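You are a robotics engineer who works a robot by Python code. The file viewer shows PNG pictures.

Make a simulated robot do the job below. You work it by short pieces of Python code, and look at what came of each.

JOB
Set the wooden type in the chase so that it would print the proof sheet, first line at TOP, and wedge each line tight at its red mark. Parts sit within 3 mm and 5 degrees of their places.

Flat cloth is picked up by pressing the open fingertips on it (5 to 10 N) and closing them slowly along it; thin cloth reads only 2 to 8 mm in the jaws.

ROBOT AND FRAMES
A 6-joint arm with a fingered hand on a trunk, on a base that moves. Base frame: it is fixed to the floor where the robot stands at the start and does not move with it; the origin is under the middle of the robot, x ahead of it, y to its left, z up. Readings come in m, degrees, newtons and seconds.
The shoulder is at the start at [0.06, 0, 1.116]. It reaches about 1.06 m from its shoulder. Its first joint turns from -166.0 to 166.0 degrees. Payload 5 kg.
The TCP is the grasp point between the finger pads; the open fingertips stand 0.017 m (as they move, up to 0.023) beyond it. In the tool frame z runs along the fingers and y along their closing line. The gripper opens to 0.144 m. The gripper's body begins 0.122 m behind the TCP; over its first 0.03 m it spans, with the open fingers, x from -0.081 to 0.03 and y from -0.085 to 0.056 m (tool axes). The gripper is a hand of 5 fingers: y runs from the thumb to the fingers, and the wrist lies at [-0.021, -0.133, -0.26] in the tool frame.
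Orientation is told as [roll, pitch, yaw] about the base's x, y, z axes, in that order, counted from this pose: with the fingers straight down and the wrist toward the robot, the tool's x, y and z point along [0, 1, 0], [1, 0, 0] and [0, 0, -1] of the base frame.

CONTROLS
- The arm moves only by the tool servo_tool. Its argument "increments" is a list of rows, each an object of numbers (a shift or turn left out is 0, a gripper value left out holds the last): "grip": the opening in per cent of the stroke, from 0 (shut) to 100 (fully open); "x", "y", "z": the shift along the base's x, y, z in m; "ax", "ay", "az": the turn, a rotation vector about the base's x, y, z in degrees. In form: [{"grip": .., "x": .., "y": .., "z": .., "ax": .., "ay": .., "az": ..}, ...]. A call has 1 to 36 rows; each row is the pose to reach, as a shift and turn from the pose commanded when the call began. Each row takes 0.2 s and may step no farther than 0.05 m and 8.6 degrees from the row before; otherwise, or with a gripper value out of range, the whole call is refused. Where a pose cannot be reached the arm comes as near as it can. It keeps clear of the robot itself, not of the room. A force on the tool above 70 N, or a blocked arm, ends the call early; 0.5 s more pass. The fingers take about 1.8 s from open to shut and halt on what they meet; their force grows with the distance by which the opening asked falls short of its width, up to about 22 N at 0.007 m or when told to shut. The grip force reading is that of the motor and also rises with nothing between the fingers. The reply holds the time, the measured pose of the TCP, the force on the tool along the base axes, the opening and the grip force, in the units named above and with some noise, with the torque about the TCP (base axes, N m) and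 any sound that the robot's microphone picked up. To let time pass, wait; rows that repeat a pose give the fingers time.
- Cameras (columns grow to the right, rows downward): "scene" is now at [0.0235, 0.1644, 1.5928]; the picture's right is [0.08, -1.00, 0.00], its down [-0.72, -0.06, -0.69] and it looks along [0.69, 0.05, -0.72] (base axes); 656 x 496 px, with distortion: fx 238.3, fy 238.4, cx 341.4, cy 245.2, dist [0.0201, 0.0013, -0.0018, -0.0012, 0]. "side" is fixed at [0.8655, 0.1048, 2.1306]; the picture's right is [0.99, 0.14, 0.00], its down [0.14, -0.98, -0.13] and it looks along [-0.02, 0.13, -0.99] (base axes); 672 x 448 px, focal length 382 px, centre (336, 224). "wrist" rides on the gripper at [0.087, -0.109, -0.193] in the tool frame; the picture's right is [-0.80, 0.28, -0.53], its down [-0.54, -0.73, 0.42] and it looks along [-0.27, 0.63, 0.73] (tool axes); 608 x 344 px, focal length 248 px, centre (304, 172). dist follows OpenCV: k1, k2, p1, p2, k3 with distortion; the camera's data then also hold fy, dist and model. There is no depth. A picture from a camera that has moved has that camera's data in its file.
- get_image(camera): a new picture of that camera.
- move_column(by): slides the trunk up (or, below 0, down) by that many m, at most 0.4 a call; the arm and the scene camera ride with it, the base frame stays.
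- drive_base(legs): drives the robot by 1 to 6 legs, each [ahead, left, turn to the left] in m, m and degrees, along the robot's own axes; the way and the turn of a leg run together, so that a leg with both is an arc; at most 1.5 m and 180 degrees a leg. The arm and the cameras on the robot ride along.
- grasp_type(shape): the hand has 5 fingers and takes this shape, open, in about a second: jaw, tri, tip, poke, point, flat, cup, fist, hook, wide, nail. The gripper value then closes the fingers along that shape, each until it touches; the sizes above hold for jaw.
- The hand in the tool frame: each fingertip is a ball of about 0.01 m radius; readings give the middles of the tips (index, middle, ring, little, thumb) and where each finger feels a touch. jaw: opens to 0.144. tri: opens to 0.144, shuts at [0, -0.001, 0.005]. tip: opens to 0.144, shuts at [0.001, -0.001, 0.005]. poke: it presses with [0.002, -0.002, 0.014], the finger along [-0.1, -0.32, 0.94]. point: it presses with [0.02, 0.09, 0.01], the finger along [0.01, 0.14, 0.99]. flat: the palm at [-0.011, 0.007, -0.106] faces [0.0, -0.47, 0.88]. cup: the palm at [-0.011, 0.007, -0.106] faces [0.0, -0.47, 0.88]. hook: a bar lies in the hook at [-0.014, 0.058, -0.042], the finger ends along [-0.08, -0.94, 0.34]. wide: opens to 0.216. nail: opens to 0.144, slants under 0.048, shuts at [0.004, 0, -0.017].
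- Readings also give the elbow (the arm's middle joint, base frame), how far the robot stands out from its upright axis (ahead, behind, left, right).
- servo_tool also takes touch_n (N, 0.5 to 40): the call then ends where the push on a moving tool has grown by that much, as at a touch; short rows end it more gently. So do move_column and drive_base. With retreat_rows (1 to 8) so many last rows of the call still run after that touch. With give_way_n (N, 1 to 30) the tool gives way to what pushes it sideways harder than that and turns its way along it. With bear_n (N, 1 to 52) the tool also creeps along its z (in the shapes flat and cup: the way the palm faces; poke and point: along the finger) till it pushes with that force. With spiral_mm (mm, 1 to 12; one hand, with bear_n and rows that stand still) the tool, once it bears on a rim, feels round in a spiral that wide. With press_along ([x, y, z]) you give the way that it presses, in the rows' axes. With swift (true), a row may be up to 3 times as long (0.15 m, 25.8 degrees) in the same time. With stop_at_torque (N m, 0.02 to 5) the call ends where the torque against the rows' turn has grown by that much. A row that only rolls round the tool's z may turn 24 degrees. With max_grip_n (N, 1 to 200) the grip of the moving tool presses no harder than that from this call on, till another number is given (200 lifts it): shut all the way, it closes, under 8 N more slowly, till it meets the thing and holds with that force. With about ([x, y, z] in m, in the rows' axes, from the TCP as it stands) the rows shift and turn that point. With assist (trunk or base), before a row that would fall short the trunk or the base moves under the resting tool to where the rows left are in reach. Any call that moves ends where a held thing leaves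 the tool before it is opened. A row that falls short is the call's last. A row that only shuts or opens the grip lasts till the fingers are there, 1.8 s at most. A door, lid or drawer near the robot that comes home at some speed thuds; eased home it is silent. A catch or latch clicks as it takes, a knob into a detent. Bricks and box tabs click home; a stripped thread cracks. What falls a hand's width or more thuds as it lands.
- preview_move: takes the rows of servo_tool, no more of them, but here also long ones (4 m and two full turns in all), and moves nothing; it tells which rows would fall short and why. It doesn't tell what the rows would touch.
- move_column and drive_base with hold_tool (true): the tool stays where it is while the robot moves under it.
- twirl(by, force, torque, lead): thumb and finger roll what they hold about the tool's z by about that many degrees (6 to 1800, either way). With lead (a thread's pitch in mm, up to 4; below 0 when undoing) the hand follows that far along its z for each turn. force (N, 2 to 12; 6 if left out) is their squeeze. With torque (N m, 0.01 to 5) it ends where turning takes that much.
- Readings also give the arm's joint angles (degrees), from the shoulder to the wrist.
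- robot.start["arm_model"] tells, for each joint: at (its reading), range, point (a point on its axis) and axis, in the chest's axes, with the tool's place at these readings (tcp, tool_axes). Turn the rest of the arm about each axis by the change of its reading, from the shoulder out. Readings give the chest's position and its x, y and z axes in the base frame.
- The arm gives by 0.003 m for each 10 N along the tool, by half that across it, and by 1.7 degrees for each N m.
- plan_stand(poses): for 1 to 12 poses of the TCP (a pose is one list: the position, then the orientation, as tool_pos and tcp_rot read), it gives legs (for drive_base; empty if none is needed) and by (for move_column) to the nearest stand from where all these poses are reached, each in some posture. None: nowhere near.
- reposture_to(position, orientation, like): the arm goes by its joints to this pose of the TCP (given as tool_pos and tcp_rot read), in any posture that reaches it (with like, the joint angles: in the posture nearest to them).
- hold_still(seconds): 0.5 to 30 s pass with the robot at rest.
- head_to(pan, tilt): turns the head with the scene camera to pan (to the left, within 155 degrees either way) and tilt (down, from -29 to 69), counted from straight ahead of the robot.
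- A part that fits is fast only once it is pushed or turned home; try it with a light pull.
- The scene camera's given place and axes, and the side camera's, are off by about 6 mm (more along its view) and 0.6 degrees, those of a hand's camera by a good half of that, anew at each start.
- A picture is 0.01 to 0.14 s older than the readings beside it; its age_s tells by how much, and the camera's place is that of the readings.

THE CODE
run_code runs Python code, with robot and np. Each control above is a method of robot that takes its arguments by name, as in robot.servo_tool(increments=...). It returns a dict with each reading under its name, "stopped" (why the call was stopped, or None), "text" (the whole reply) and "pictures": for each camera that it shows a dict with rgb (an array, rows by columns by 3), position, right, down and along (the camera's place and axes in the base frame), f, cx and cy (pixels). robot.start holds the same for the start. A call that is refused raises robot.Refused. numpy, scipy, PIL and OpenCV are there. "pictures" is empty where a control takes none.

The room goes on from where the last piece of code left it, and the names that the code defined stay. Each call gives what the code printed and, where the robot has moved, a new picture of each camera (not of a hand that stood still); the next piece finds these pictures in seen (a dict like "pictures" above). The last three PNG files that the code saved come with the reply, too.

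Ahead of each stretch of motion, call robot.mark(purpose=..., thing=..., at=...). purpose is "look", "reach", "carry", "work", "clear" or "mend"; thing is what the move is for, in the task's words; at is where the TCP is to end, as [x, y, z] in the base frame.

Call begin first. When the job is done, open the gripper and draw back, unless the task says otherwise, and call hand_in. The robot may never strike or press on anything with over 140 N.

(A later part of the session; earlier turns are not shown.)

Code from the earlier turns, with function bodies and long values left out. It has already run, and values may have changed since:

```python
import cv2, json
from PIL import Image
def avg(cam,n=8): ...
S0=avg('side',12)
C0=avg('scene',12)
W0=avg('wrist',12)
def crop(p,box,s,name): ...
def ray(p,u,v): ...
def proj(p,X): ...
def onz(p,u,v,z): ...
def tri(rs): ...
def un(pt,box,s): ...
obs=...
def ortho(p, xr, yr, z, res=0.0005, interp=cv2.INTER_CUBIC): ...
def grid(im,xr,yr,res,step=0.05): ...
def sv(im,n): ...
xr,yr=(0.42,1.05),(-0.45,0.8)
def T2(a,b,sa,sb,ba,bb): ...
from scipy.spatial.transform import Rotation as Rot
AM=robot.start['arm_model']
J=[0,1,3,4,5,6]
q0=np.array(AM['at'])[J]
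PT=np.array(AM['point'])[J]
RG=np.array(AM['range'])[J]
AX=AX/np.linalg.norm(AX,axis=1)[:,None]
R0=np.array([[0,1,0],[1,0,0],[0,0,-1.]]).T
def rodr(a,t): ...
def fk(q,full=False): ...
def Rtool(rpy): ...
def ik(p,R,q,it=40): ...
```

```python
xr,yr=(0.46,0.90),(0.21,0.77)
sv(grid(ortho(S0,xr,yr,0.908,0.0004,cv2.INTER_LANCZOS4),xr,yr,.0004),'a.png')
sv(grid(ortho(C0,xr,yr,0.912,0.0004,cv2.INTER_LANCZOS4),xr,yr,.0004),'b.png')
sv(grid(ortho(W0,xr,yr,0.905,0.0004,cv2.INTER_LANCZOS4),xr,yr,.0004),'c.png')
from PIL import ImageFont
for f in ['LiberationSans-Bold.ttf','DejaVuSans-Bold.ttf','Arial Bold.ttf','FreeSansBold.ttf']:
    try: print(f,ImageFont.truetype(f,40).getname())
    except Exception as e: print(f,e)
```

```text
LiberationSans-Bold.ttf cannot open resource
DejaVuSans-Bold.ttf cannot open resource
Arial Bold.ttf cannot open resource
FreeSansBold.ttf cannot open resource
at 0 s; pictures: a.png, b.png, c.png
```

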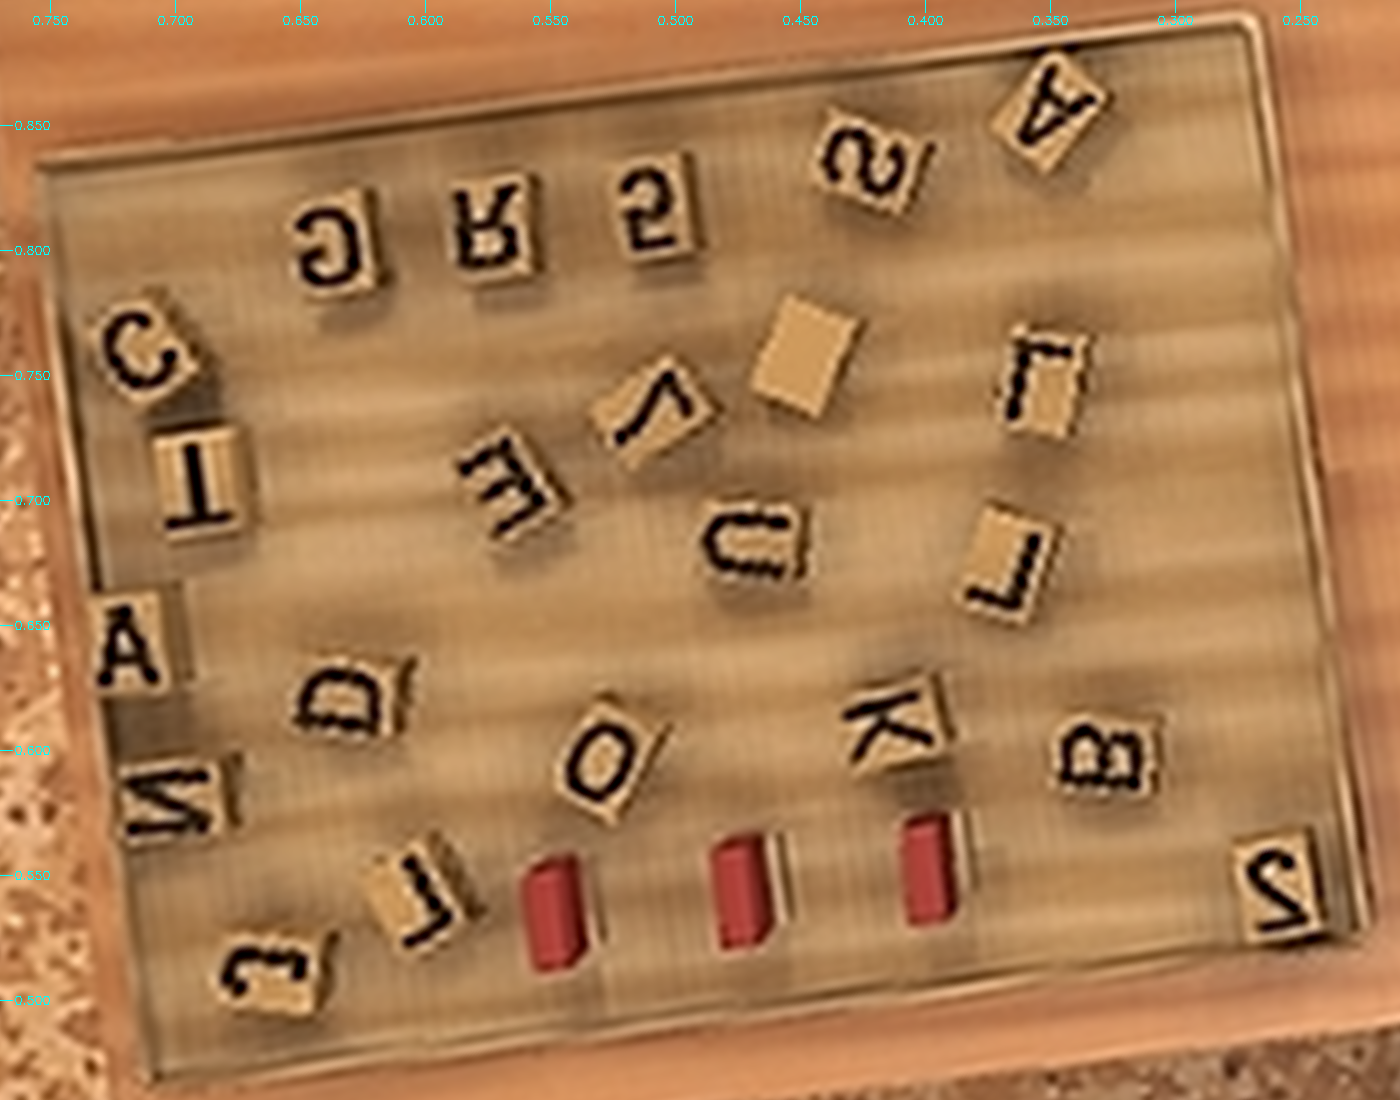

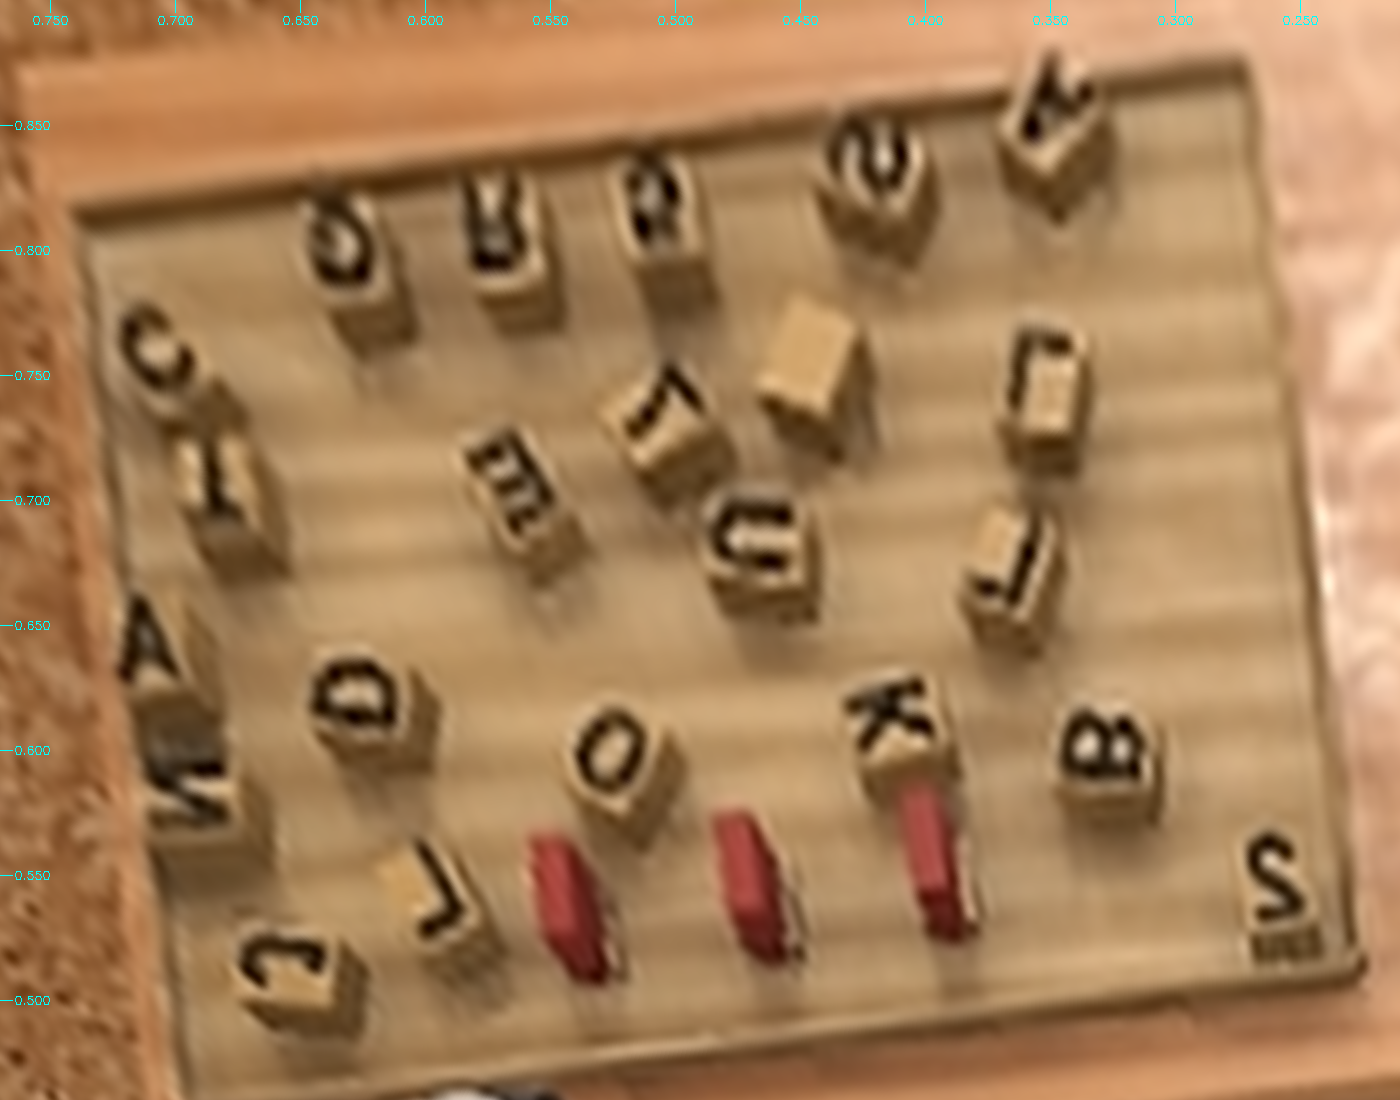

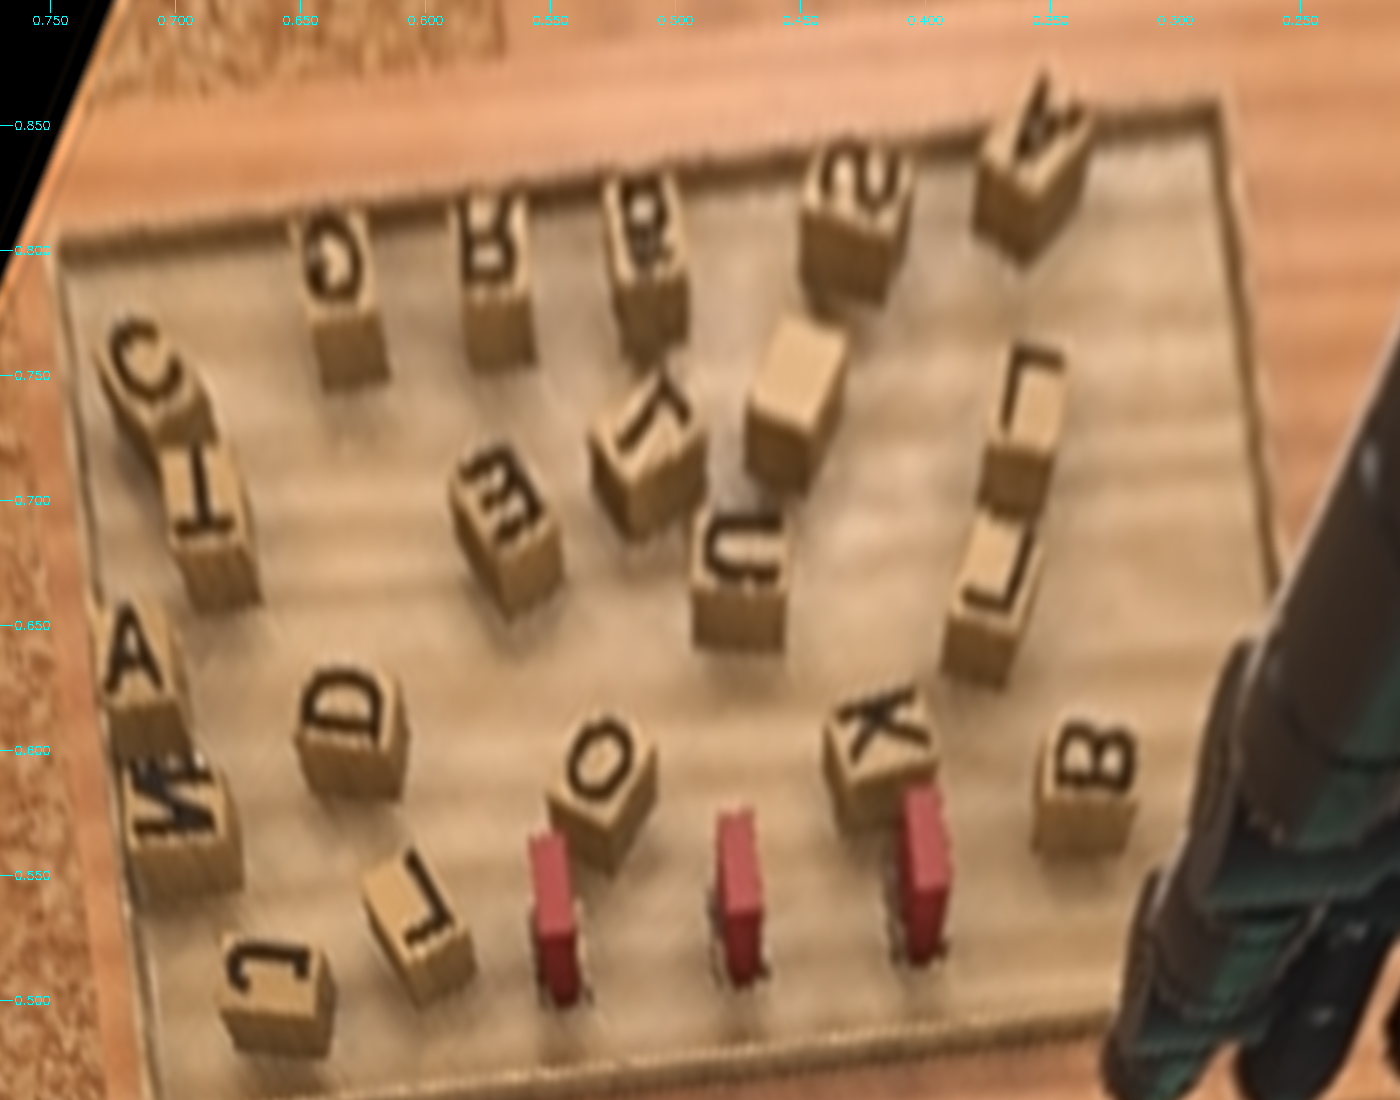

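```python
def px2(c,r): return np.array([0.90-r*0.0004,0.77-c*0.0004])
LET={'J':(px2(270,972),-97),'N':(px2(170,800),-85),'A1':(px2(128,645),5),'C':(px2(140,350),-148),'L1':(px2(413,900),35),'D':(px2(343,698),-98),
'E':(px2(508,488),35),'O':(px2(603,762),-30),'U':(px2(750,543),-90),'7':(px2(652,412),-55),'sp':(px2(805,357),-20),'K':(px2(890,725),103),'B':(px2(1102,757),-93),
'L2':(px2(1010,565),-18),'L3':(px2(1043,383),170),'S':(px2(865,163),70),'A2':(px2(1052,112),140),'2':(px2(1275,890),10),
'W1':(px2(548,915),7),'W2':(px2(735,892),7),'W3':(px2(925,870),7)}
th=np.radians(7);U=np.array([np.cos(th),np.sin(th)]);V=np.array([-np.sin(th),np.cos(th)])
for k,(p,a) in LET.items(): print(k,p,a,round(p@U,3),round(p@V,3))
rng=np.random.default_rng(0)
def tochest(p,R,b,zc):
    Rb=Rot.from_euler('z',b[2],degrees=True).as_matrix()
    return Rb.T@(np.array(p)-np.array([b[0],b[1],zc])),Rb.T@R
def allik(p,rpy,b,zc,n=14):
    pc,Rc=tochest(p,Rtool(rpy),b,zc);out=[]
    az=-np.degrees(np.arctan2(pc[1],pc[0]-.06))
    for i in range(n):
        qs=np.array([az,30,70,rng.uniform(-160,160),rng.uniform(-160,160),rng.uniform(-160,160)])
        q,e=ik(pc,Rc,qs,60)
        if e<3e-4 and not any(np.abs(q-o).max()<3 for o in out): out.append(q)
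    return out
np.set_printoptions(precision=4,suppress=True,linewidth=160)
b=np.r_[0.15*U+0.05*V,0]
print(b)
for nm,p,y in [('J place',np.r_[0.905*U-0.35*V,.905],7),('N place',np.r_[0.786*U-0.2*V,.905],7)]+[(k,np.r_[v[0],.905],v[1]) for k,v in LET.items()]:
    print(nm,y,[np.round(q).astype(int).tolist() for q in allik(p,[0,0,y],b,1.16,8)])
```

```text
J [0.5112 0.662 ] -97 0.588 0.595
N [0.58  0.702] -85 0.661 0.626
A1 [0.642  0.7188] 5 0.725 0.635
C [0.76  0.714] -148 0.841 0.616
L1 [0.54   0.6048] 35 0.61 0.534
D [0.6208 0.6328] -98 0.693 0.552
E [0.7048 0.5668] 35 0.769 0.477
O [0.5952 0.5288] -30 0.655 0.452
U [0.6828 0.47  ] -90 0.735 0.383
7 [0.7352 0.5092] -55 0.792 0.416
sp [0.7572 0.448 ] -20 0.806 0.352
K [0.61  0.414] 103 0.656 0.337
B [0.5972 0.3292] -93 0.633 0.254
L2 [0.674 0.366] -18 0.714 0.281
L3 [0.7468 0.3528] 170 0.784 0.259
S [0.8348 0.424 ] 70 0.88 0.319
A2 [0.8552 0.3492] 140 0.891 0.242
2 [0.544 0.26 ] 10 0.572 0.192
W1 [0.534  0.5508] 7 0.597 0.482
W2 [0.5432 0.476 ] 7 0.597 0.406
W3 [0.552 0.4  ] 7 0.597 0.33
[0.1428 0.0679 0.    ]
J place 7 [[29, 56, 61, -132, -42, 130], [29, 56, 61, 26, 43, -72]]
N place 7 [[24, 30, 108, 59, 23, -94], [24, 30, 108, -110, -23, 97]]
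J -97 []
N -85 []
A1 5 [[-64, 55, 63, -58, 57, 69], [-64, 55, 63, 152, -57, -81]]
C -148 []
L1 35 [[-62, 29, 110, -72, 20, 83], [-62, 29, 110, 118, -20, -87]]
D -98 []
E 35 [[-45, 38, 95, -34, 14, 35], [-45, 38, 95, 153, -14, -138]]
O -30 [[-62, 38, 95, -64, 69, 102], [-62, 38, 95, 154, -69, -40]]
U -90 [[-49, 58, 58, -61, 114, 107]]
7 -55 [[-51, 56, 62, -64, 91, 92]]
sp -20 [[-44, 39, 93, 141, -50, -65], [-44, 39, 93, -66, 50, 89]]
K 103 [[-26, 30, 109, -112, -54, 77], [-26, 30, 109, 40, 54, -132]]
B -93 [[-46, 35, 101, -51, 90, 125]]
L2 -18 [[-43, 25, 118, -75, 42, 103], [-43, 25, 118, 127, -42, -55]]
L3 170 [[-23, 65, 45, -25, 126, 166], [-23, 65, 45, -116, -126, 76]]
S 70 [[-20, 48, 77, -121, -45, 109], [-20, 48, 77, 35, 45, -95]]
A2 140 []
2 10 []
W1 7 [[-66, 28, 113, -73, 41, 99], [-66, 28, 113, 128, -41, -59]]
W2 7 [[-61, 20, 125, -80, 36, 106], [-61, 20, 125, 118, -36, -55]]
W3 7 [[-53, 14, 135, 106, -30, -51], [-53, 14, 135, -90, 30, 113]]
at 0 s; pictures: none, as the robot has not moved
```

```python
crop(W0,(110,60,370,344),4,'a.png')
crop(S0,(0,170,260,370),5,'b.png')
for uv in [(133,207),(200,228),(290,256)]:
    X=onz(W0,*uv,0);print(X,X[:2]@U,X[:2]@V)
def solve_plus(p,rpy,b,zc):
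    pc,Rc=tochest(p,Rtool(rpy),b,zc)
    az=-np.degrees(np.arctan2(pc[1],pc[0]-.06));out=[]
    for s in ([-60,70,90],[40,50,-100],[-30,120,160],[-110,-60,80],[140,-60,-60],[0,60,0]):
        q,e=ik(pc,Rc,[az,40,80]+s,40)
        if e<3e-4 and not any(np.abs(q-o).max()<3 for o in out): out.append(q)
    return out
import time
t=time.time()
for zc in (1.06,1.17):
  for vv in (0.0,0.05,0.1,0.15,0.2,0.3,0.4,0.5):
    b=np.r_[0.17*U+vv*V,7];miss=[]
    for nm,p,y in [('Jp',np.r_[0.905*U-0.35*V,.905],7),('Sp',np.r_[0.786*U-0.35*V,.905],7)]+[(k,np.r_[v[0],.905],v[1]) for k,v in LET.items()]:
        s=[q for q in solve_plus(p,[0,0,y],b,zc) if q[2]>15]
        if not s: miss.append(nm)
    print(zc,vv,miss)
print(time.time()-t)
```

```text
[0.4307 0.7209 0.    ] 0.51533918337762 0.6630563140885847
[0.4902 0.4078 0.    ] 0.5362087516237269 0.3450492520337915
[ 0.5937 -0.1307  0.    ] 0.5733167812135314 -0.2021040963247716
1.06 0.0 ['J', 'N', 'C', 'D', 'A2', '2']
1.06 0.05 ['J', 'N', 'C', 'D', 'A2', '2']
1.06 0.1 ['N', 'C', 'D', 'A2', '2']
1.06 0.15 ['C', 'A2', '2']
1.06 0.2 ['Jp', 'C', 'A2', '2', 'W3']
1.06 0.3 ['Jp', 'Sp', 'C', 'A2', '2', 'W2', 'W3']
1.06 0.4 ['Jp', 'Sp', 'C', 'L1', 'A2', 'W1', 'W2', 'W3']
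1.06 0.5 ['Jp', 'Sp', 'C', 'L1', 'A2', 'W1', 'W2']
1.17 0.0 ['J', 'N', 'C', 'D', 'A2', '2']
1.17 0.05 ['J', 'N', 'C', 'D', 'A2', '2']
1.17 0.1 ['N', 'C', 'A2', '2']
1.17 0.15 ['C', '2', 'W3']
1.17 0.2 ['Jp', 'C', 'A2', '2', 'W3']
1.17 0.3 ['Jp', 'Sp', 'C', 'A2', '2', 'W1', 'W2', 'W3']
1.17 0.4 ['Jp', 'Sp', 'C', 'L1', 'A2', 'W1', 'W2', 'W3']
1.17 0.5 ['Jp', 'Sp', 'L1', 'A2', 'W1', 'W2']
36.602972984313965
at 0 s; pictures: a.png, b.png
```

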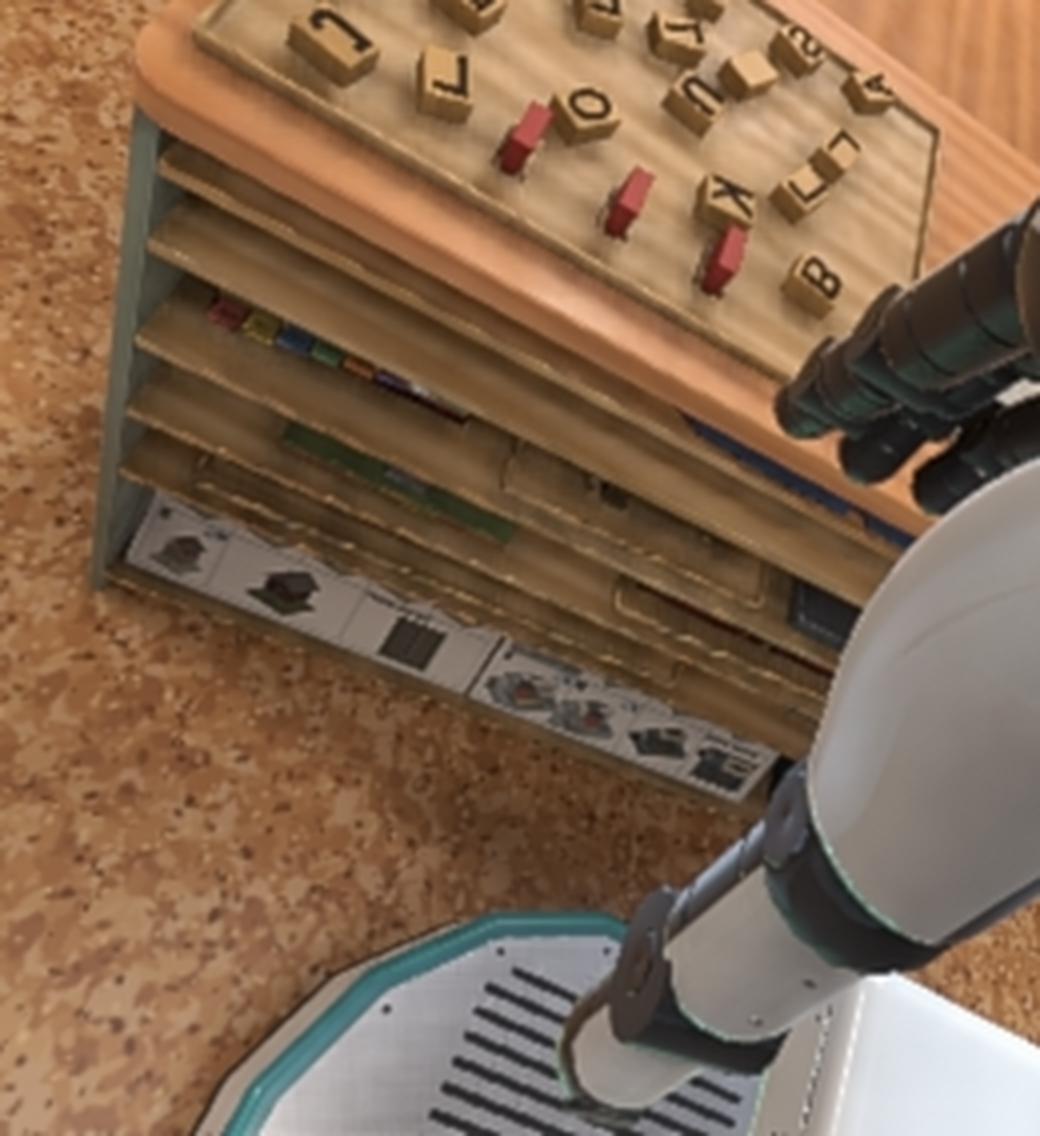

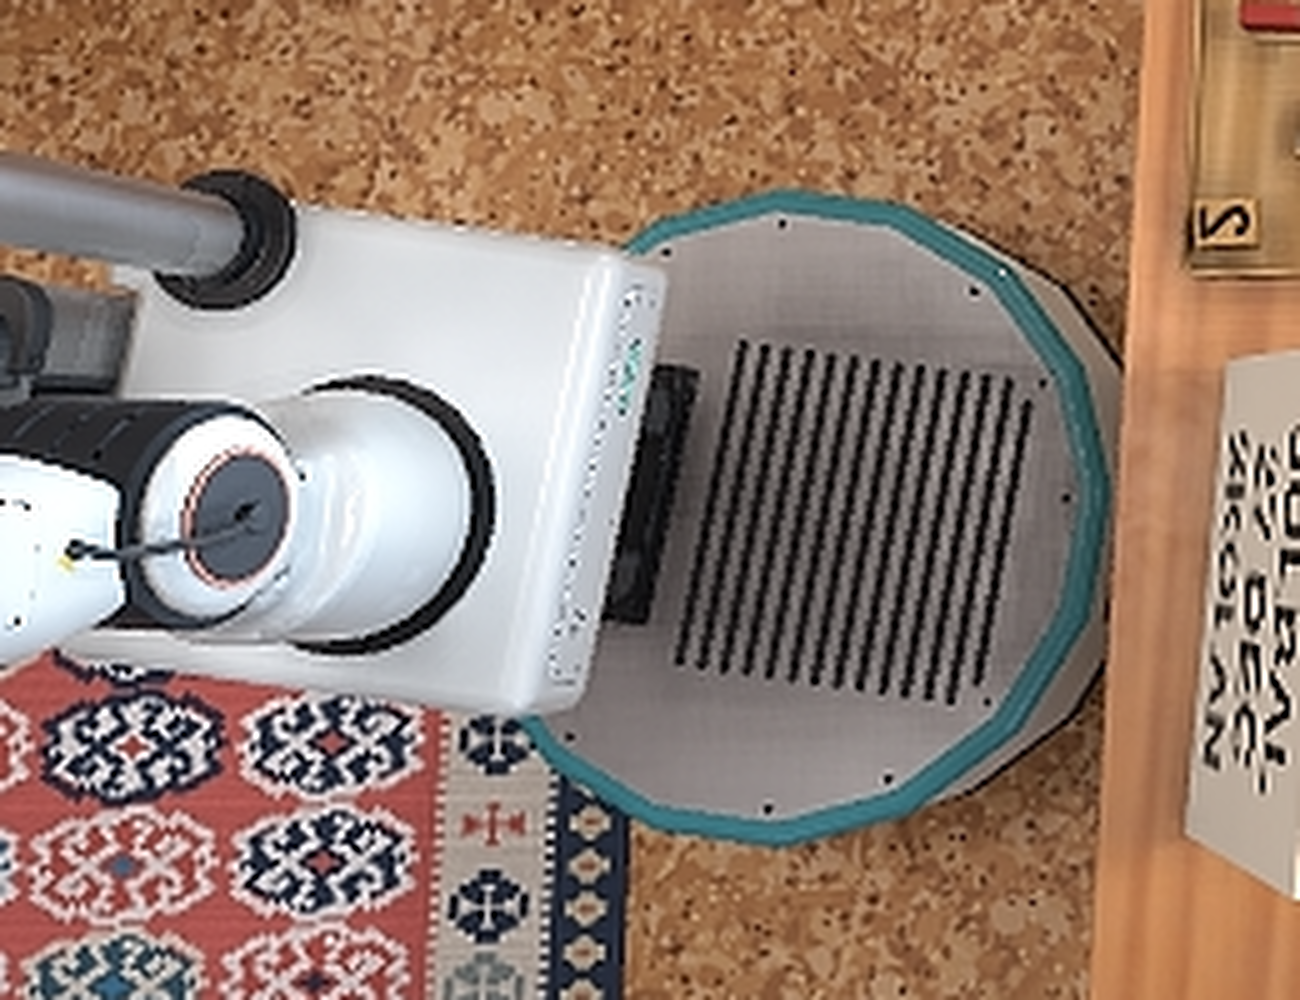

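```python
for uu,vv in ((0.17,0.13),(0.17,0.10)):
    b=np.r_[uu*U+vv*V,7];print(b)
    for nm,p,y in [('Jp',np.r_[0.905*U-0.35*V,.905],7),('Sp',np.r_[0.786*U-0.35*V,.905],7),('Np',np.r_[0.786*U-0.18*V,.905],7)]+[(k,np.r_[v[0],.905],v[1]) for k,v in LET.items()]:
        print(nm,y,[np.round(q).astype(int).tolist() for q in solve_plus(p,[0,0,y],b,1.17)])
rs=[robot.get_image(camera='wrist') for _ in range(6)]
print(rs[0]['text']); print(rs[0].keys())
print(np.array([r['pictures']['wrist']['position'] for r in rs]))
print(np.array([r['pictures']['wrist']['along'] for r in rs]))
```

```text
[0.1529 0.1497 7.    ]
Jp 7 [[43, 66, 45, 21, 53, -76], [43, 66, 45, -131, -53, 132]]
Sp 7 [[50, 50, 75, 35, 45, -95], [50, 50, 75, -121, -45, 109]]
Np 7 [[38, 34, 104, -110, -28, 95], [38, 34, 104, 56, 28, -100]]
J -97 [[-58, 59, 59, -52, 121, 123], [-58, 59, 59, -149, -121, 26]]
N -85 [[-57, 73, 33, -70, 135, 98]]
A1 5 [[-54, 43, 87, -64, 45, 82], [-54, 43, 87, 140, -45, -74]]
C -148 []
L1 35 [[-50, 21, 125, -100, 15, 111], [-50, 21, 125, 88, -15, -62]]
D -98 [[-49, 66, 46, -61, 128, 110], [-49, 66, 46, -150, -128, 21]]
E 35 [[-32, 31, 110, -40, 4, 40], [-32, 31, 110, 142, -4, -137]]
O -30 [[-52, 29, 112, -67, 59, 110], [-52, 29, 112, 145, -59, -38]]
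U -90 [[-38, 47, 81, -55, 98, 116]]
7 -55 [[-39, 45, 84, -62, 78, 101], [-39, 45, 84, 162, -78, -35]]
sp -20 [[-31, 32, 107, -72, 41, 97], [-31, 32, 107, 130, -41, -62]]
K 103 [[-10, 26, 117, -112, -57, 68], [-10, 26, 117, 38, 57, -142]]
B -93 [[-33, 28, 115, -51, 80, 128]]
L2 -18 [[-28, 19, 129, -85, 35, 112], [-28, 19, 129, 112, -35, -50]]
L3 170 [[-9, 57, 62, -24, 117, 164], [-9, 57, 62, -125, -117, 62]]
S 70 [[-6, 44, 86, 39, 47, -107], [-6, 44, 86, -116, -47, 97]]
A2 140 [[-2, 84, 12, -99, -138, 105]]
2 10 []
W1 7 [[-55, 19, 129, -84, 36, 112], [-55, 19, 129, 114, -36, -50]]
W2 7 [[-48, 13, 139, -94, 31, 120], [-48, 13, 139, 101, -31, -45]]
W3 7 []
[0.1565 0.12   7.    ]
Jp 7 [[41, 61, 54, 24, 48, -77], [41, 61, 54, -131, -48, 129]]
Sp 7 [[48, 46, 81, 38, 42, -96], [48, 46, 81, -120, -42, 106]]
Np 7 [[35, 32, 107, -107, -26, 92], [35, 32, 107, 60, 26, -101]]
J -97 [[-60, 65, 48, -57, 130, 118], [-60, 65, 48, -143, -130, 31]]
N -85 []
A1 5 [[-55, 47, 81, -62, 49, 79], [-55, 47, 81, 143, -49, -75]]
C -148 []
L1 35 [[-53, 24, 121, -91, 17, 103], [-53, 24, 121, 97, -17, -69]]
D -98 [[-51, 74, 31, -69, 140, 101]]
E 35 [[-35, 32, 106, -44, 7, 45], [-35, 32, 106, 140, -7, -131]]
O -30 [[-54, 32, 108, -66, 62, 109], [-54, 32, 107, 148, -62, -38]]
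U -90 [[-40, 50, 76, -56, 102, 114]]
7 -55 [[-42, 48, 79, -62, 81, 100]]
sp -20 [[-33, 34, 104, -70, 44, 95], [-33, 34, 104, 133, -44, -62]]
K 103 [[-13, 27, 116, -111, -55, 70], [-13, 27, 116, 40, 55, -140]]
B -93 [[-36, 30, 111, -50, 83, 128]]
L2 -18 [[-32, 20, 127, -82, 37, 111], [-32, 20, 127, 117, -37, -50]]
L3 170 [[-12, 58, 60, -23, 117, 166], [-12, 58, 60, -124, -117, 65]]
S 70 [[-9, 44, 86, 40, 45, -104], [-9, 44, 85, -117, -45, 99]]
A2 140 []
2 10 []
W1 7 [[-57, 22, 124, -81, 38, 109], [-57, 22, 124, 119, -38, -52]]
W2 7 [[-51, 15, 135, -90, 33, 117], [-51, 15, 135, 107, -33, -47]]
W3 7 [[-42, 9, 144, -103, 28, 125], [-42, 9, 144, 91, -28, -41]]
taken
dict_keys(['stopped', 'text', 'taken', 'pictures'])
[[0.0472 0.4834 1.3624]
 [0.0472 0.4834 1.3624]
 [0.0472 0.4834 1.3624]
 [0.0472 0.4834 1.3624]
 [0.0472 0.4834 1.3624]
 [0.0472 0.4834 1.3624]]
[[ 0.6251 -0.2692 -0.7326]
 [ 0.6251 -0.2692 -0.7326]
 [ 0.6251 -0.2692 -0.7326]
 [ 0.6251 -0.2692 -0.7326]
 [ 0.6251 -0.2692 -0.7326]
 [ 0.6251 -0.2692 -0.7326]]
at 0 s; pictures: none, as the robot has not moved
```

```python
for zc in (0.96,1.03,1.116):
    b=np.r_[0.175*U+0.13*V,7];print(zc,b)
    for nm,p,y in [('Jp',np.r_[0.905*U-0.35*V,.905],7),('Np',np.r_[0.786*U-0.18*V,.905],7)]+[(k,np.r_[v[0],.905],v[1]) for k,v in LET.items()]:
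        print(' ',nm,y,[np.round(q).astype(int).tolist() for q in solve_plus(p,[0,0,y],b,zc) if q[4]>0],end=';')
    print()
```

```text
0.96 [0.1579 0.1504 7.    ]
  Jp 7 [[43, 60, 27, 4, 79, -70]];  Np 7 [[38, 17, 96, 21, 49, -72]];  J -97 [];  N -85 [];  A1 5 [[-54, 28, 79, -55, 65, 55]];  C -148 [];  L1 35 [[-51, -1, 117, -36, 36, 32]];  D -98 [];  E 35 [[-32, 12, 102, -14, 34, -1]];  O -30 [[-52, 10, 105, -64, 83, 81]];  U -90 [[-38, 33, 73, -71, 127, 91]];  7 -55 [[-40, 31, 76, -68, 101, 78]];  sp -20 [[-31, 14, 100, -57, 61, 63]];  K 103 [[-10, 6, 110, 18, 80, -126]];  B -93 [[-33, 8, 107, -63, 112, 102]];  L2 -18 [[-29, -4, 121, -56, 55, 64]];  L3 170 [[-9, 46, 52, -49, 155, 143]];  S 70 [[-6, 29, 79, 19, 66, -92]];  A2 140 [];  2 10 [];  W1 7 [[-55, -3, 120, -57, 56, 65]];  W2 7 [[-48, -13, 130, -54, 52, 59]];  W3 7 [[-38, -22, 137, -48, 47, 49]];
1.03 [0.1579 0.1504 7.    ]
  Jp 7 [[43, 58, 40, 11, 67, -72]];  Np 7 [[38, 21, 101, 30, 40, -78]];  J -97 [[-59, 50, 55, -68, 144, 105]];  N -85 [];  A1 5 [[-54, 32, 84, -57, 58, 64]];  C -148 [];  L1 35 [[-51, 5, 122, -44, 26, 47]];  D -98 [[-50, 58, 41, -81, 153, 88]];  E 35 [[-32, 17, 107, -13, 23, 4]];  O -30 [[-52, 15, 109, -63, 74, 91]];  U -90 [[-38, 36, 78, -63, 115, 101]];  7 -55 [[-40, 34, 81, -65, 92, 87]];  sp -20 [[-31, 18, 104, -60, 53, 73]];  K 103 [[-10, 11, 114, 24, 71, -130]];  B -93 [[-33, 13, 112, -57, 100, 112]];  L2 -18 [[-29, 1, 126, -61, 46, 77]];  L3 170 [[-9, 47, 59, -36, 137, 155]];  S 70 [[-6, 32, 84, 26, 58, -96]];  A2 140 [];  2 10 [];  W1 7 [[-55, 2, 125, -62, 48, 78]];  W2 7 [[-48, -7, 135, -60, 42, 74]];  W3 7 [[-38, -16, 143, -56, 36, 65]];
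1.116 [0.1579 0.1504 7.    ]
  Jp 7 [[43, 62, 46, 18, 57, -75]];  Np 7 [[38, 28, 104, 45, 32, -90]];  J -97 [[-59, 54, 59, -56, 128, 118]];  N -85 [[-57, 68, 34, -75, 142, 92]];  A1 5 [[-54, 38, 88, -61, 50, 76]];  C -148 [];  L1 35 [[-51, 14, 125, -71, 17, 80]];  D -98 [[-50, 61, 47, -65, 134, 105]];  E 35 [[-32, 24, 110, -18, 11, 16]];  O -30 [[-52, 23, 112, -65, 65, 103]];  U -90 [[-38, 42, 81, -58, 104, 111]];  7 -55 [[-40, 40, 84, -63, 83, 97]];  sp -20 [[-31, 26, 107, -66, 45, 88]];  K 103 [[-10, 19, 118, 33, 61, -137]];  B -93 [[-33, 21, 115, -53, 87, 123]];  L2 -18 [[-29, 11, 130, -74, 38, 98]];  L3 170 [[-9, 52, 63, -27, 123, 162]];  S 70 [[-6, 38, 87, 34, 50, -103]];  A2 140 [];  2 10 [];  W1 7 [[-55, 12, 128, -73, 39, 98]];  W2 7 [[-48, 4, 139, -78, 33, 100]];  W3 7 [];
at 0 s; pictures: none, as the robot has not moved
```

```python
robot.mark(purpose='reach',thing='type J',at=[0.511,0.662,0.905])
r=robot.grasp_type(shape='tip');print(r['text'])
r=robot.drive_base(legs=[[0.158,0.142,7]]);print(r['text'])
```

```text
time: 0.9
tool_pos: [0.1561, 0.3957, 1.1695]
tcp_rot: [-0.2, -0.1, 0.0]
contact_force: [-0.9, 0.1, 0.5]
wrist_torque: [-0.01, -0.02, -0.04]
grip_width: 0.1399
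finger_force: 0.2
shape: tip
fingertips: [[-0.0001, 0.0762, 0.0064], [-0.0132, -0.005, -0.0598], [-0.0356, -0.0095, -0.0766], [-0.0516, -0.0131, -0.0801], [0.0001, -0.0835, 0.0029]]
joint angles: [-95.7, -12.0, 0.0, 113.0, -68.7, 102.1, 69.4]
elbow: [0.0659, -0.0341, 1.4711]
trunk travel left (down, up): [-0.525, 0.065]
robot x, y, heading: [0.0006, -0.0028, 0.0]
stands out: [0.319, 0.319, 0.501, 0.319]
chest position: [0.0002, 0.0014, 1.1164]
chest axes: [[1.0, 0.0, 0.0004], [0.0, 1.0, -0.0012], [-0.0004, 0.0012, 1.0]]
head pan, tilt: [4.5, 46.4]
time: 2.4
tool_pos: [0.2581, 0.5637, 1.1682]
tcp_rot: [-0.2, 0.2, 6.7]
contact_force: [0.4, 0.4, -1.3]
wrist_torque: [-0.13, 0.09, -0.01]
grip_width: 0.1399
finger_force: 0.1
shape: tip
fingertips: [[-0.0001, 0.0762, 0.0064], [-0.013, -0.0066, -0.0659], [-0.0364, -0.0098, -0.0789], [-0.0521, -0.0115, -0.0868], [0.0001, -0.0835, 0.0029]]
joint angles: [-95.5, -12.4, 0.0, 113.3, -68.6, 102.0, 69.2]
elbow: [0.215, 0.1228, 1.4685]
trunk travel left (down, up): [-0.525, 0.065]
robot x, y, heading: [0.1454, 0.1518, 7.1]
stands out: [0.319, 0.319, 0.501, 0.319]
chest position: [0.1478, 0.1558, 1.1152]
chest axes: [[0.9932, 0.1166, -0.0014], [-0.1166, 0.9932, -0.0028], [0.001, 0.0029, 1.0]]
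head pan, tilt: [4.5, 46.4]
at 2 s; pictures: scene, wrist, side
```

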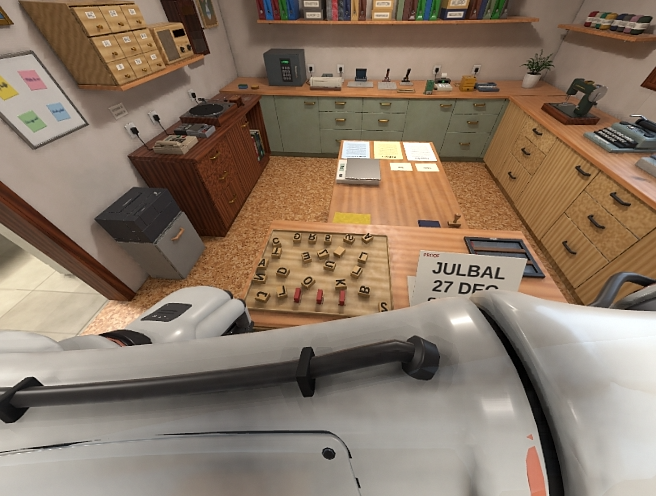

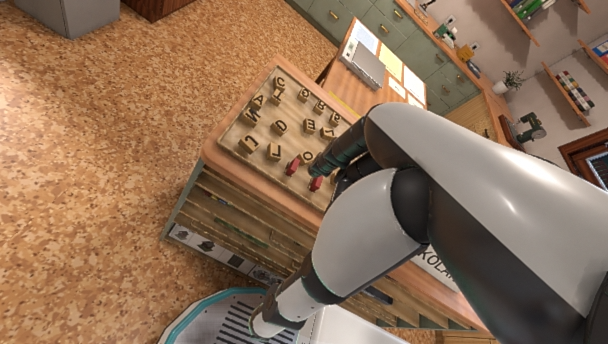

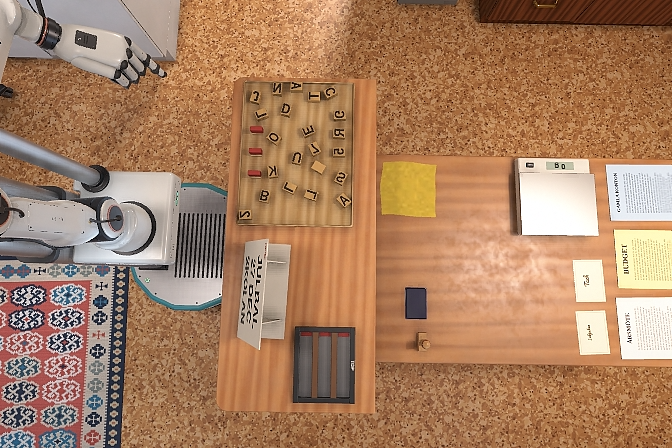

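```python
from scipy.interpolate import PchipInterpolator, CubicSpline
from scipy.optimize import least_squares
S1=avg('side',4); C1=avg('scene',8); W1=avg('wrist',8)
LAST=r
def camR(p):
    R=np.stack([p['right'],p['down'],p['along']],1);u_,s_,v_=np.linalg.svd(R);return u_@v_
MS=[]
def addmount(rr,p):
    Rt=Rtool(rr['tcp_rot']);MS.append((Rt.T@camR(p),Rt.T@(p['position']-np.array(rr['tool_pos']))))
addmount(robot.start,W0);addmount(r,W1)
for a,b_ in MS: print(a.T,b_)
def setmount():
    global RM,TM
    RM=Rot.from_matrix([m[0] for m in MS]).mean().as_matrix();TM=np.mean([m[1] for m in MS],0)
setmount()
def toolof(p):
    Rt=camR(p)@RM.T;return p['position']-Rt@TM,Rt
def rpy(R): return Rot.from_matrix(R@R0.T).as_euler('xyz',degrees=True)
def now():
    p=robot.get_image(camera='wrist')['pictures']['wrist'];return toolof(p)
def qnow(): return np.array(LAST['joint angles'])[J]
def chest(p,R):
    A=np.array(LAST['chest axes']).T;return A.T@(p-np.array(LAST['chest position'])),A.T@R
def simq(poses,q=None):
    q=qnow() if q is None else q;out=[];es=[]
    for p,R in poses:
        q,e=ik(*chest(p,R),q,30);out.append(q);es.append(e)
    return np.array(out),np.array(es)
def spline(wps,vmax=0.045,wmax=8.0,nmin=2,ease=2.0,nmax=36,qmax=None,q=None):
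    # wps: list of 6-vectors x,y,z,roll,pitch,yaw (yaw unwrapped); returns n x 6
    W=np.array(wps,float)
    d=np.maximum(np.linalg.norm(np.diff(W[:,:3],axis=0),axis=1)/vmax,np.linalg.norm(np.diff(W[:,3:],axis=0),axis=1)/wmax)
    s=np.r_[0,np.cumsum(np.maximum(d,1e-3)**0.75)]
    f=PchipInterpolator(s,W,axis=0);ss=np.linspace(0,s[-1],300);D=f(ss)
    c=np.maximum(np.linalg.norm(np.diff(D[:,:3],axis=0),axis=1)/vmax,np.linalg.norm(np.diff(D[:,3:],axis=0),axis=1)/wmax)
    if qmax:
        Q,_=simq([(w[:3],Rtool(w[3:])) for w in D[::3]],q)
        dq=np.abs(np.diff(Q,axis=0)).max(1)/qmax/3
        c=np.maximum(c,np.interp(np.arange(299),np.arange(len(dq))*3+1,dq))
    L=np.r_[0,np.cumsum(c+1e-9)];T=L[-1]
    n=max(nmin,int(np.ceil(T+ease)));e=min(ease,n/2)
    t=np.linspace(0,n,n*20+1);v=np.clip(np.minimum(t,n-t)/e,0,1);x=np.r_[0,np.cumsum((v[1:]+v[:-1])/2)];x=x/x[-1]*T
    return f(np.interp(x[20::20],L,ss))
def torows(D,p0,Rs,grips=None):
    rows=[]
    for i,w in enumerate(D):
        dp=w[:3]-p0;rv=Rot.from_matrix(Rtool(w[3:])@Rs.T).as_rotvec(degrees=True)
        row=dict(x=float(dp[0]),y=float(dp[1]),z=float(dp[2]),ax=float(rv[0]),ay=float(rv[1]),az=float(rv[2]))
        if grips is not None: row['grip']=float(grips[i])
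        rows.append(row)
    return rows
def cur6(yawnear=None):
    p,R=now();a=rpy(R)
    if yawnear is not None: a[2]+=360*np.round((yawnear-a[2])/360)
    return np.r_[p,a]
def show(D):
    Q,E=simq([(w[:3],Rtool(w[3:])) for w in D])
    for w,q,e in zip(D,Q,E): print(np.round(w[:3],3),np.round(w[3:],1),np.round(q).astype(int),'%.4f'%e)
w0=cur6()
D=spline([w0,[0.42,0.64,1.08,0,0,-50],[0.511,0.662,0.975,0,0,-97]],qmax=12)
show(D)
print(robot.preview_move(increments=torows(D,w0[:3],Rtool(w0[3:])))['text'])
```

```text
[[-0.797   0.2839 -0.5331]
 [-0.5408 -0.7285  0.4204]
 [-0.269   0.6234  0.7342]] [ 0.0881 -0.1089 -0.1937]
[[-0.795   0.2851 -0.5354]
 [-0.5438 -0.726   0.4209]
 [-0.2687  0.6258  0.7323]] [ 0.0885 -0.1099 -0.1927]
[0.264 0.567 1.165] [-0.2  0.1  4.8] [-95 -11 112 -69 102  70] 0.0000
[0.284 0.578 1.158] [-0.2  0.1 -1.2] [-92  -7 110 -69 103  73] 0.0000
[0.309 0.591 1.147] [-0.2  0.1 -9.2] [-88  -2 107 -69 105  76] 0.0000
[0.333 0.603 1.135] [ -0.1   0.1 -17.2] [-84   3 103 -69 107  79] 0.0000
[0.356 0.614 1.123] [ -0.1   0.  -25.1] [-81   8  99 -69 110  83] 0.0000
[0.378 0.624 1.11 ] [ -0.    0.  -33.1] [-78  13  94 -69 113  85] 0.0000
[0.399 0.633 1.096] [ -0.    0.  -41.1] [-75  18  90 -69 116  88] 0.0000
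[0.418 0.639 1.082] [ -0.    0.  -49.1] [-73  22  85 -69 119  91] 0.0000
[0.436 0.645 1.066] [  0.    0.  -57.1] [-70  27  80 -69 123  93] 0.0000
[0.453 0.65  1.05 ] [  0.    0.  -65.1] [-68  32  75 -69 127  96] 0.0000
[0.469 0.655 1.033] [  0.   0. -73.] [-65  37  70 -68 131  98] 0.0000
[0.485 0.658 1.014] [  0.   0. -81.] [-63  41  65 -68 134 101] 0.0000
[0.498 0.661 0.995] [  0.   0. -89.] [-60  46  60 -67 138 104] 0.0000
[0.508 0.662 0.98 ] [  0.   0. -95.] [-59  49  57 -66 140 106] 0.0000
[0.511 0.662 0.975] [  0.   0. -97.] [-58  50  56 -66 140 107] 0.0001
every row is in reach
fingertips at the last pose, as now bent (base frame): [[0.5, 0.584, 0.97], [0.498, 0.667, 1.042], [0.475, 0.674, 1.055], [0.459, 0.677, 1.063], [0.52, 0.742, 0.973]]
at 2 s; pictures: scene, wrist, side
```

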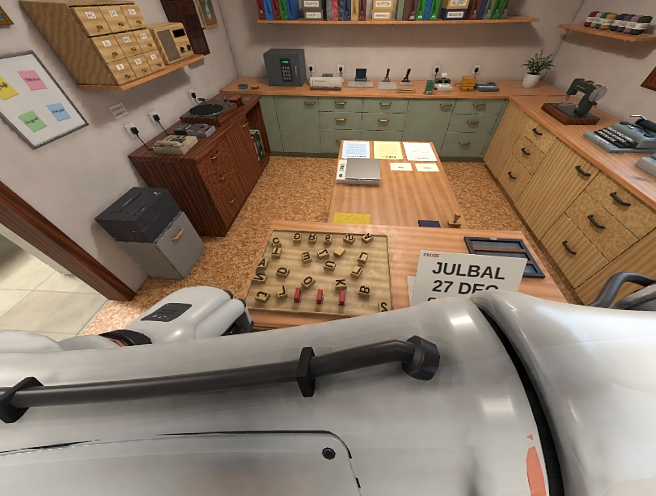

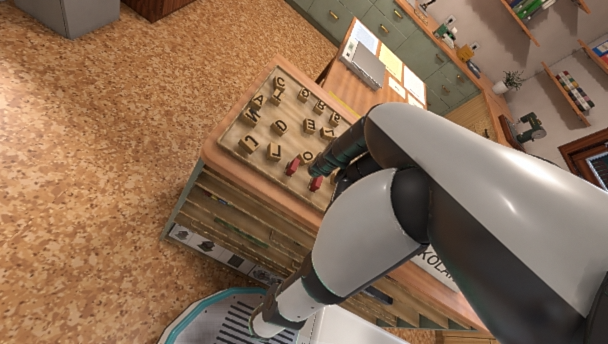

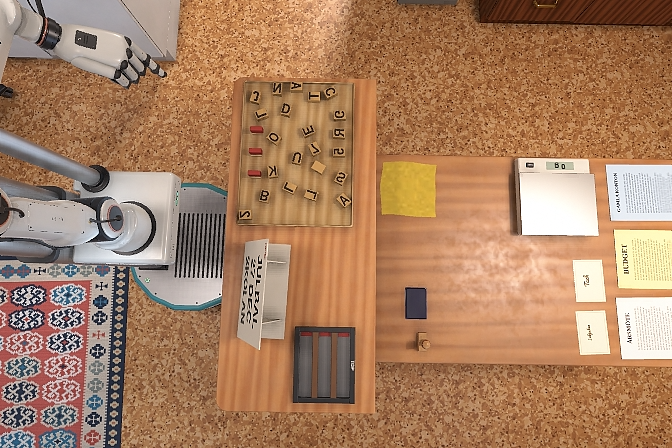

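```python
LOG=[]
GR=100.
def run(D,grips=None,w0=None,quiet=False,**kw):
    global LAST,GR,CMD
    if w0 is None: w0=CMD
    rows=torows(D,w0[:3],Rtool(w0[3:]),grips)
    rr=robot.servo_tool(increments=rows,**kw);LAST=rr
    if grips is not None: GR=float(grips[-1])
    CMD=np.array(D[-1],float)
    p=rr['pictures'].get('wrist') or robot.get_image(camera='wrist')['pictures']['wrist']
    LOG.append((CMD.copy(),{k:v for k,v in rr.items() if k!='pictures'},{k:v for k,v in p.items() if k!='rgb'}))
    if rr['stopped']: CMD=cur6(D[-1][5])
    if not quiet:
        c=cur6(D[-1][5])
        print('t',rr['time'],'stop',rr['stopped'],'| cam-pose',np.round(c[:3],4),np.round(c[3:],2),'| err',np.round((c-D[-1])[:3]*1000,1),'| F',rr['contact_force'],'w',rr['grip_width'],'ff',rr['finger_force'],'q',rr['joint angles'])
        extra=[l for l in rr['text'].split('\n') if l.split(':')[0] not in('time','tool_pos','tcp_rot','contact_force','wrist_torque','grip_width','finger_force','shape','fingertips','joint angles','elbow','trunk travel left (down, up)','robot x, y, heading','stands out','chest position','chest axes','head pan, tilt')]
        if extra: print('  ',extra)
    return rr
CMD=w0
rr=run(D,np.linspace(100,40,len(D)+1)[1:])
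print(rr['text'])
W2=avg('wrist',8);addmount(rr,W2);S2=avg('side',4);C2=avg('scene',6)
crop(W2,(120,20,460,344),3,'a.png')
```

```text
t 6.5 stop None | cam-pose [0.5094 0.6592 0.9771] [ -0.03  -0.23 -96.72] | err [-1.6 -2.8  2.1] | F [0.1, 0.3, -0.6] w 0.0559 ff 0.1 q [-58.1, 49.3, 0.0, 57.0, -65.4, 139.9, 107.4]
   ["joints allow a turn about the tool's z of: [70.0, -140.0]"]
time: 6.5
tool_pos: [0.5088, 0.658, 0.978]
tcp_rot: [-0.1, 0.0, -96.8]
contact_force: [0.1, 0.3, -0.6]
wrist_torque: [0.01, -0.03, -0.01]
grip_width: 0.0559
finger_force: 0.1
shape: tip
fingertips: [[0.0003, 0.038, 0.0058], [-0.0134, -0.0062, -0.067], [-0.0357, -0.0098, -0.0778], [-0.0522, -0.0125, -0.0879], [-0.0001, -0.0395, 0.0034]]
joint angles: [-58.1, 49.3, 0.0, 57.0, -65.4, 139.9, 107.4]
elbow: [0.3315, 0.426, 1.3167]
joints allow a turn about the tool's z of: [70.0, -140.0]
trunk travel left (down, up): [-0.525, 0.065]
robot x, y, heading: [0.1453, 0.1517, 7.1]
stands out: [0.553, 0.319, 0.649, 0.319]
chest position: [0.1472, 0.1551, 1.1167]
chest axes: [[0.9932, 0.1165, -0.0006], [-0.1165, 0.9932, -0.0021], [0.0004, 0.0021, 1.0]]
head pan, tilt: [4.5, 46.4]
at 6 s; pictures: scene, wrist, side, a.png
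```

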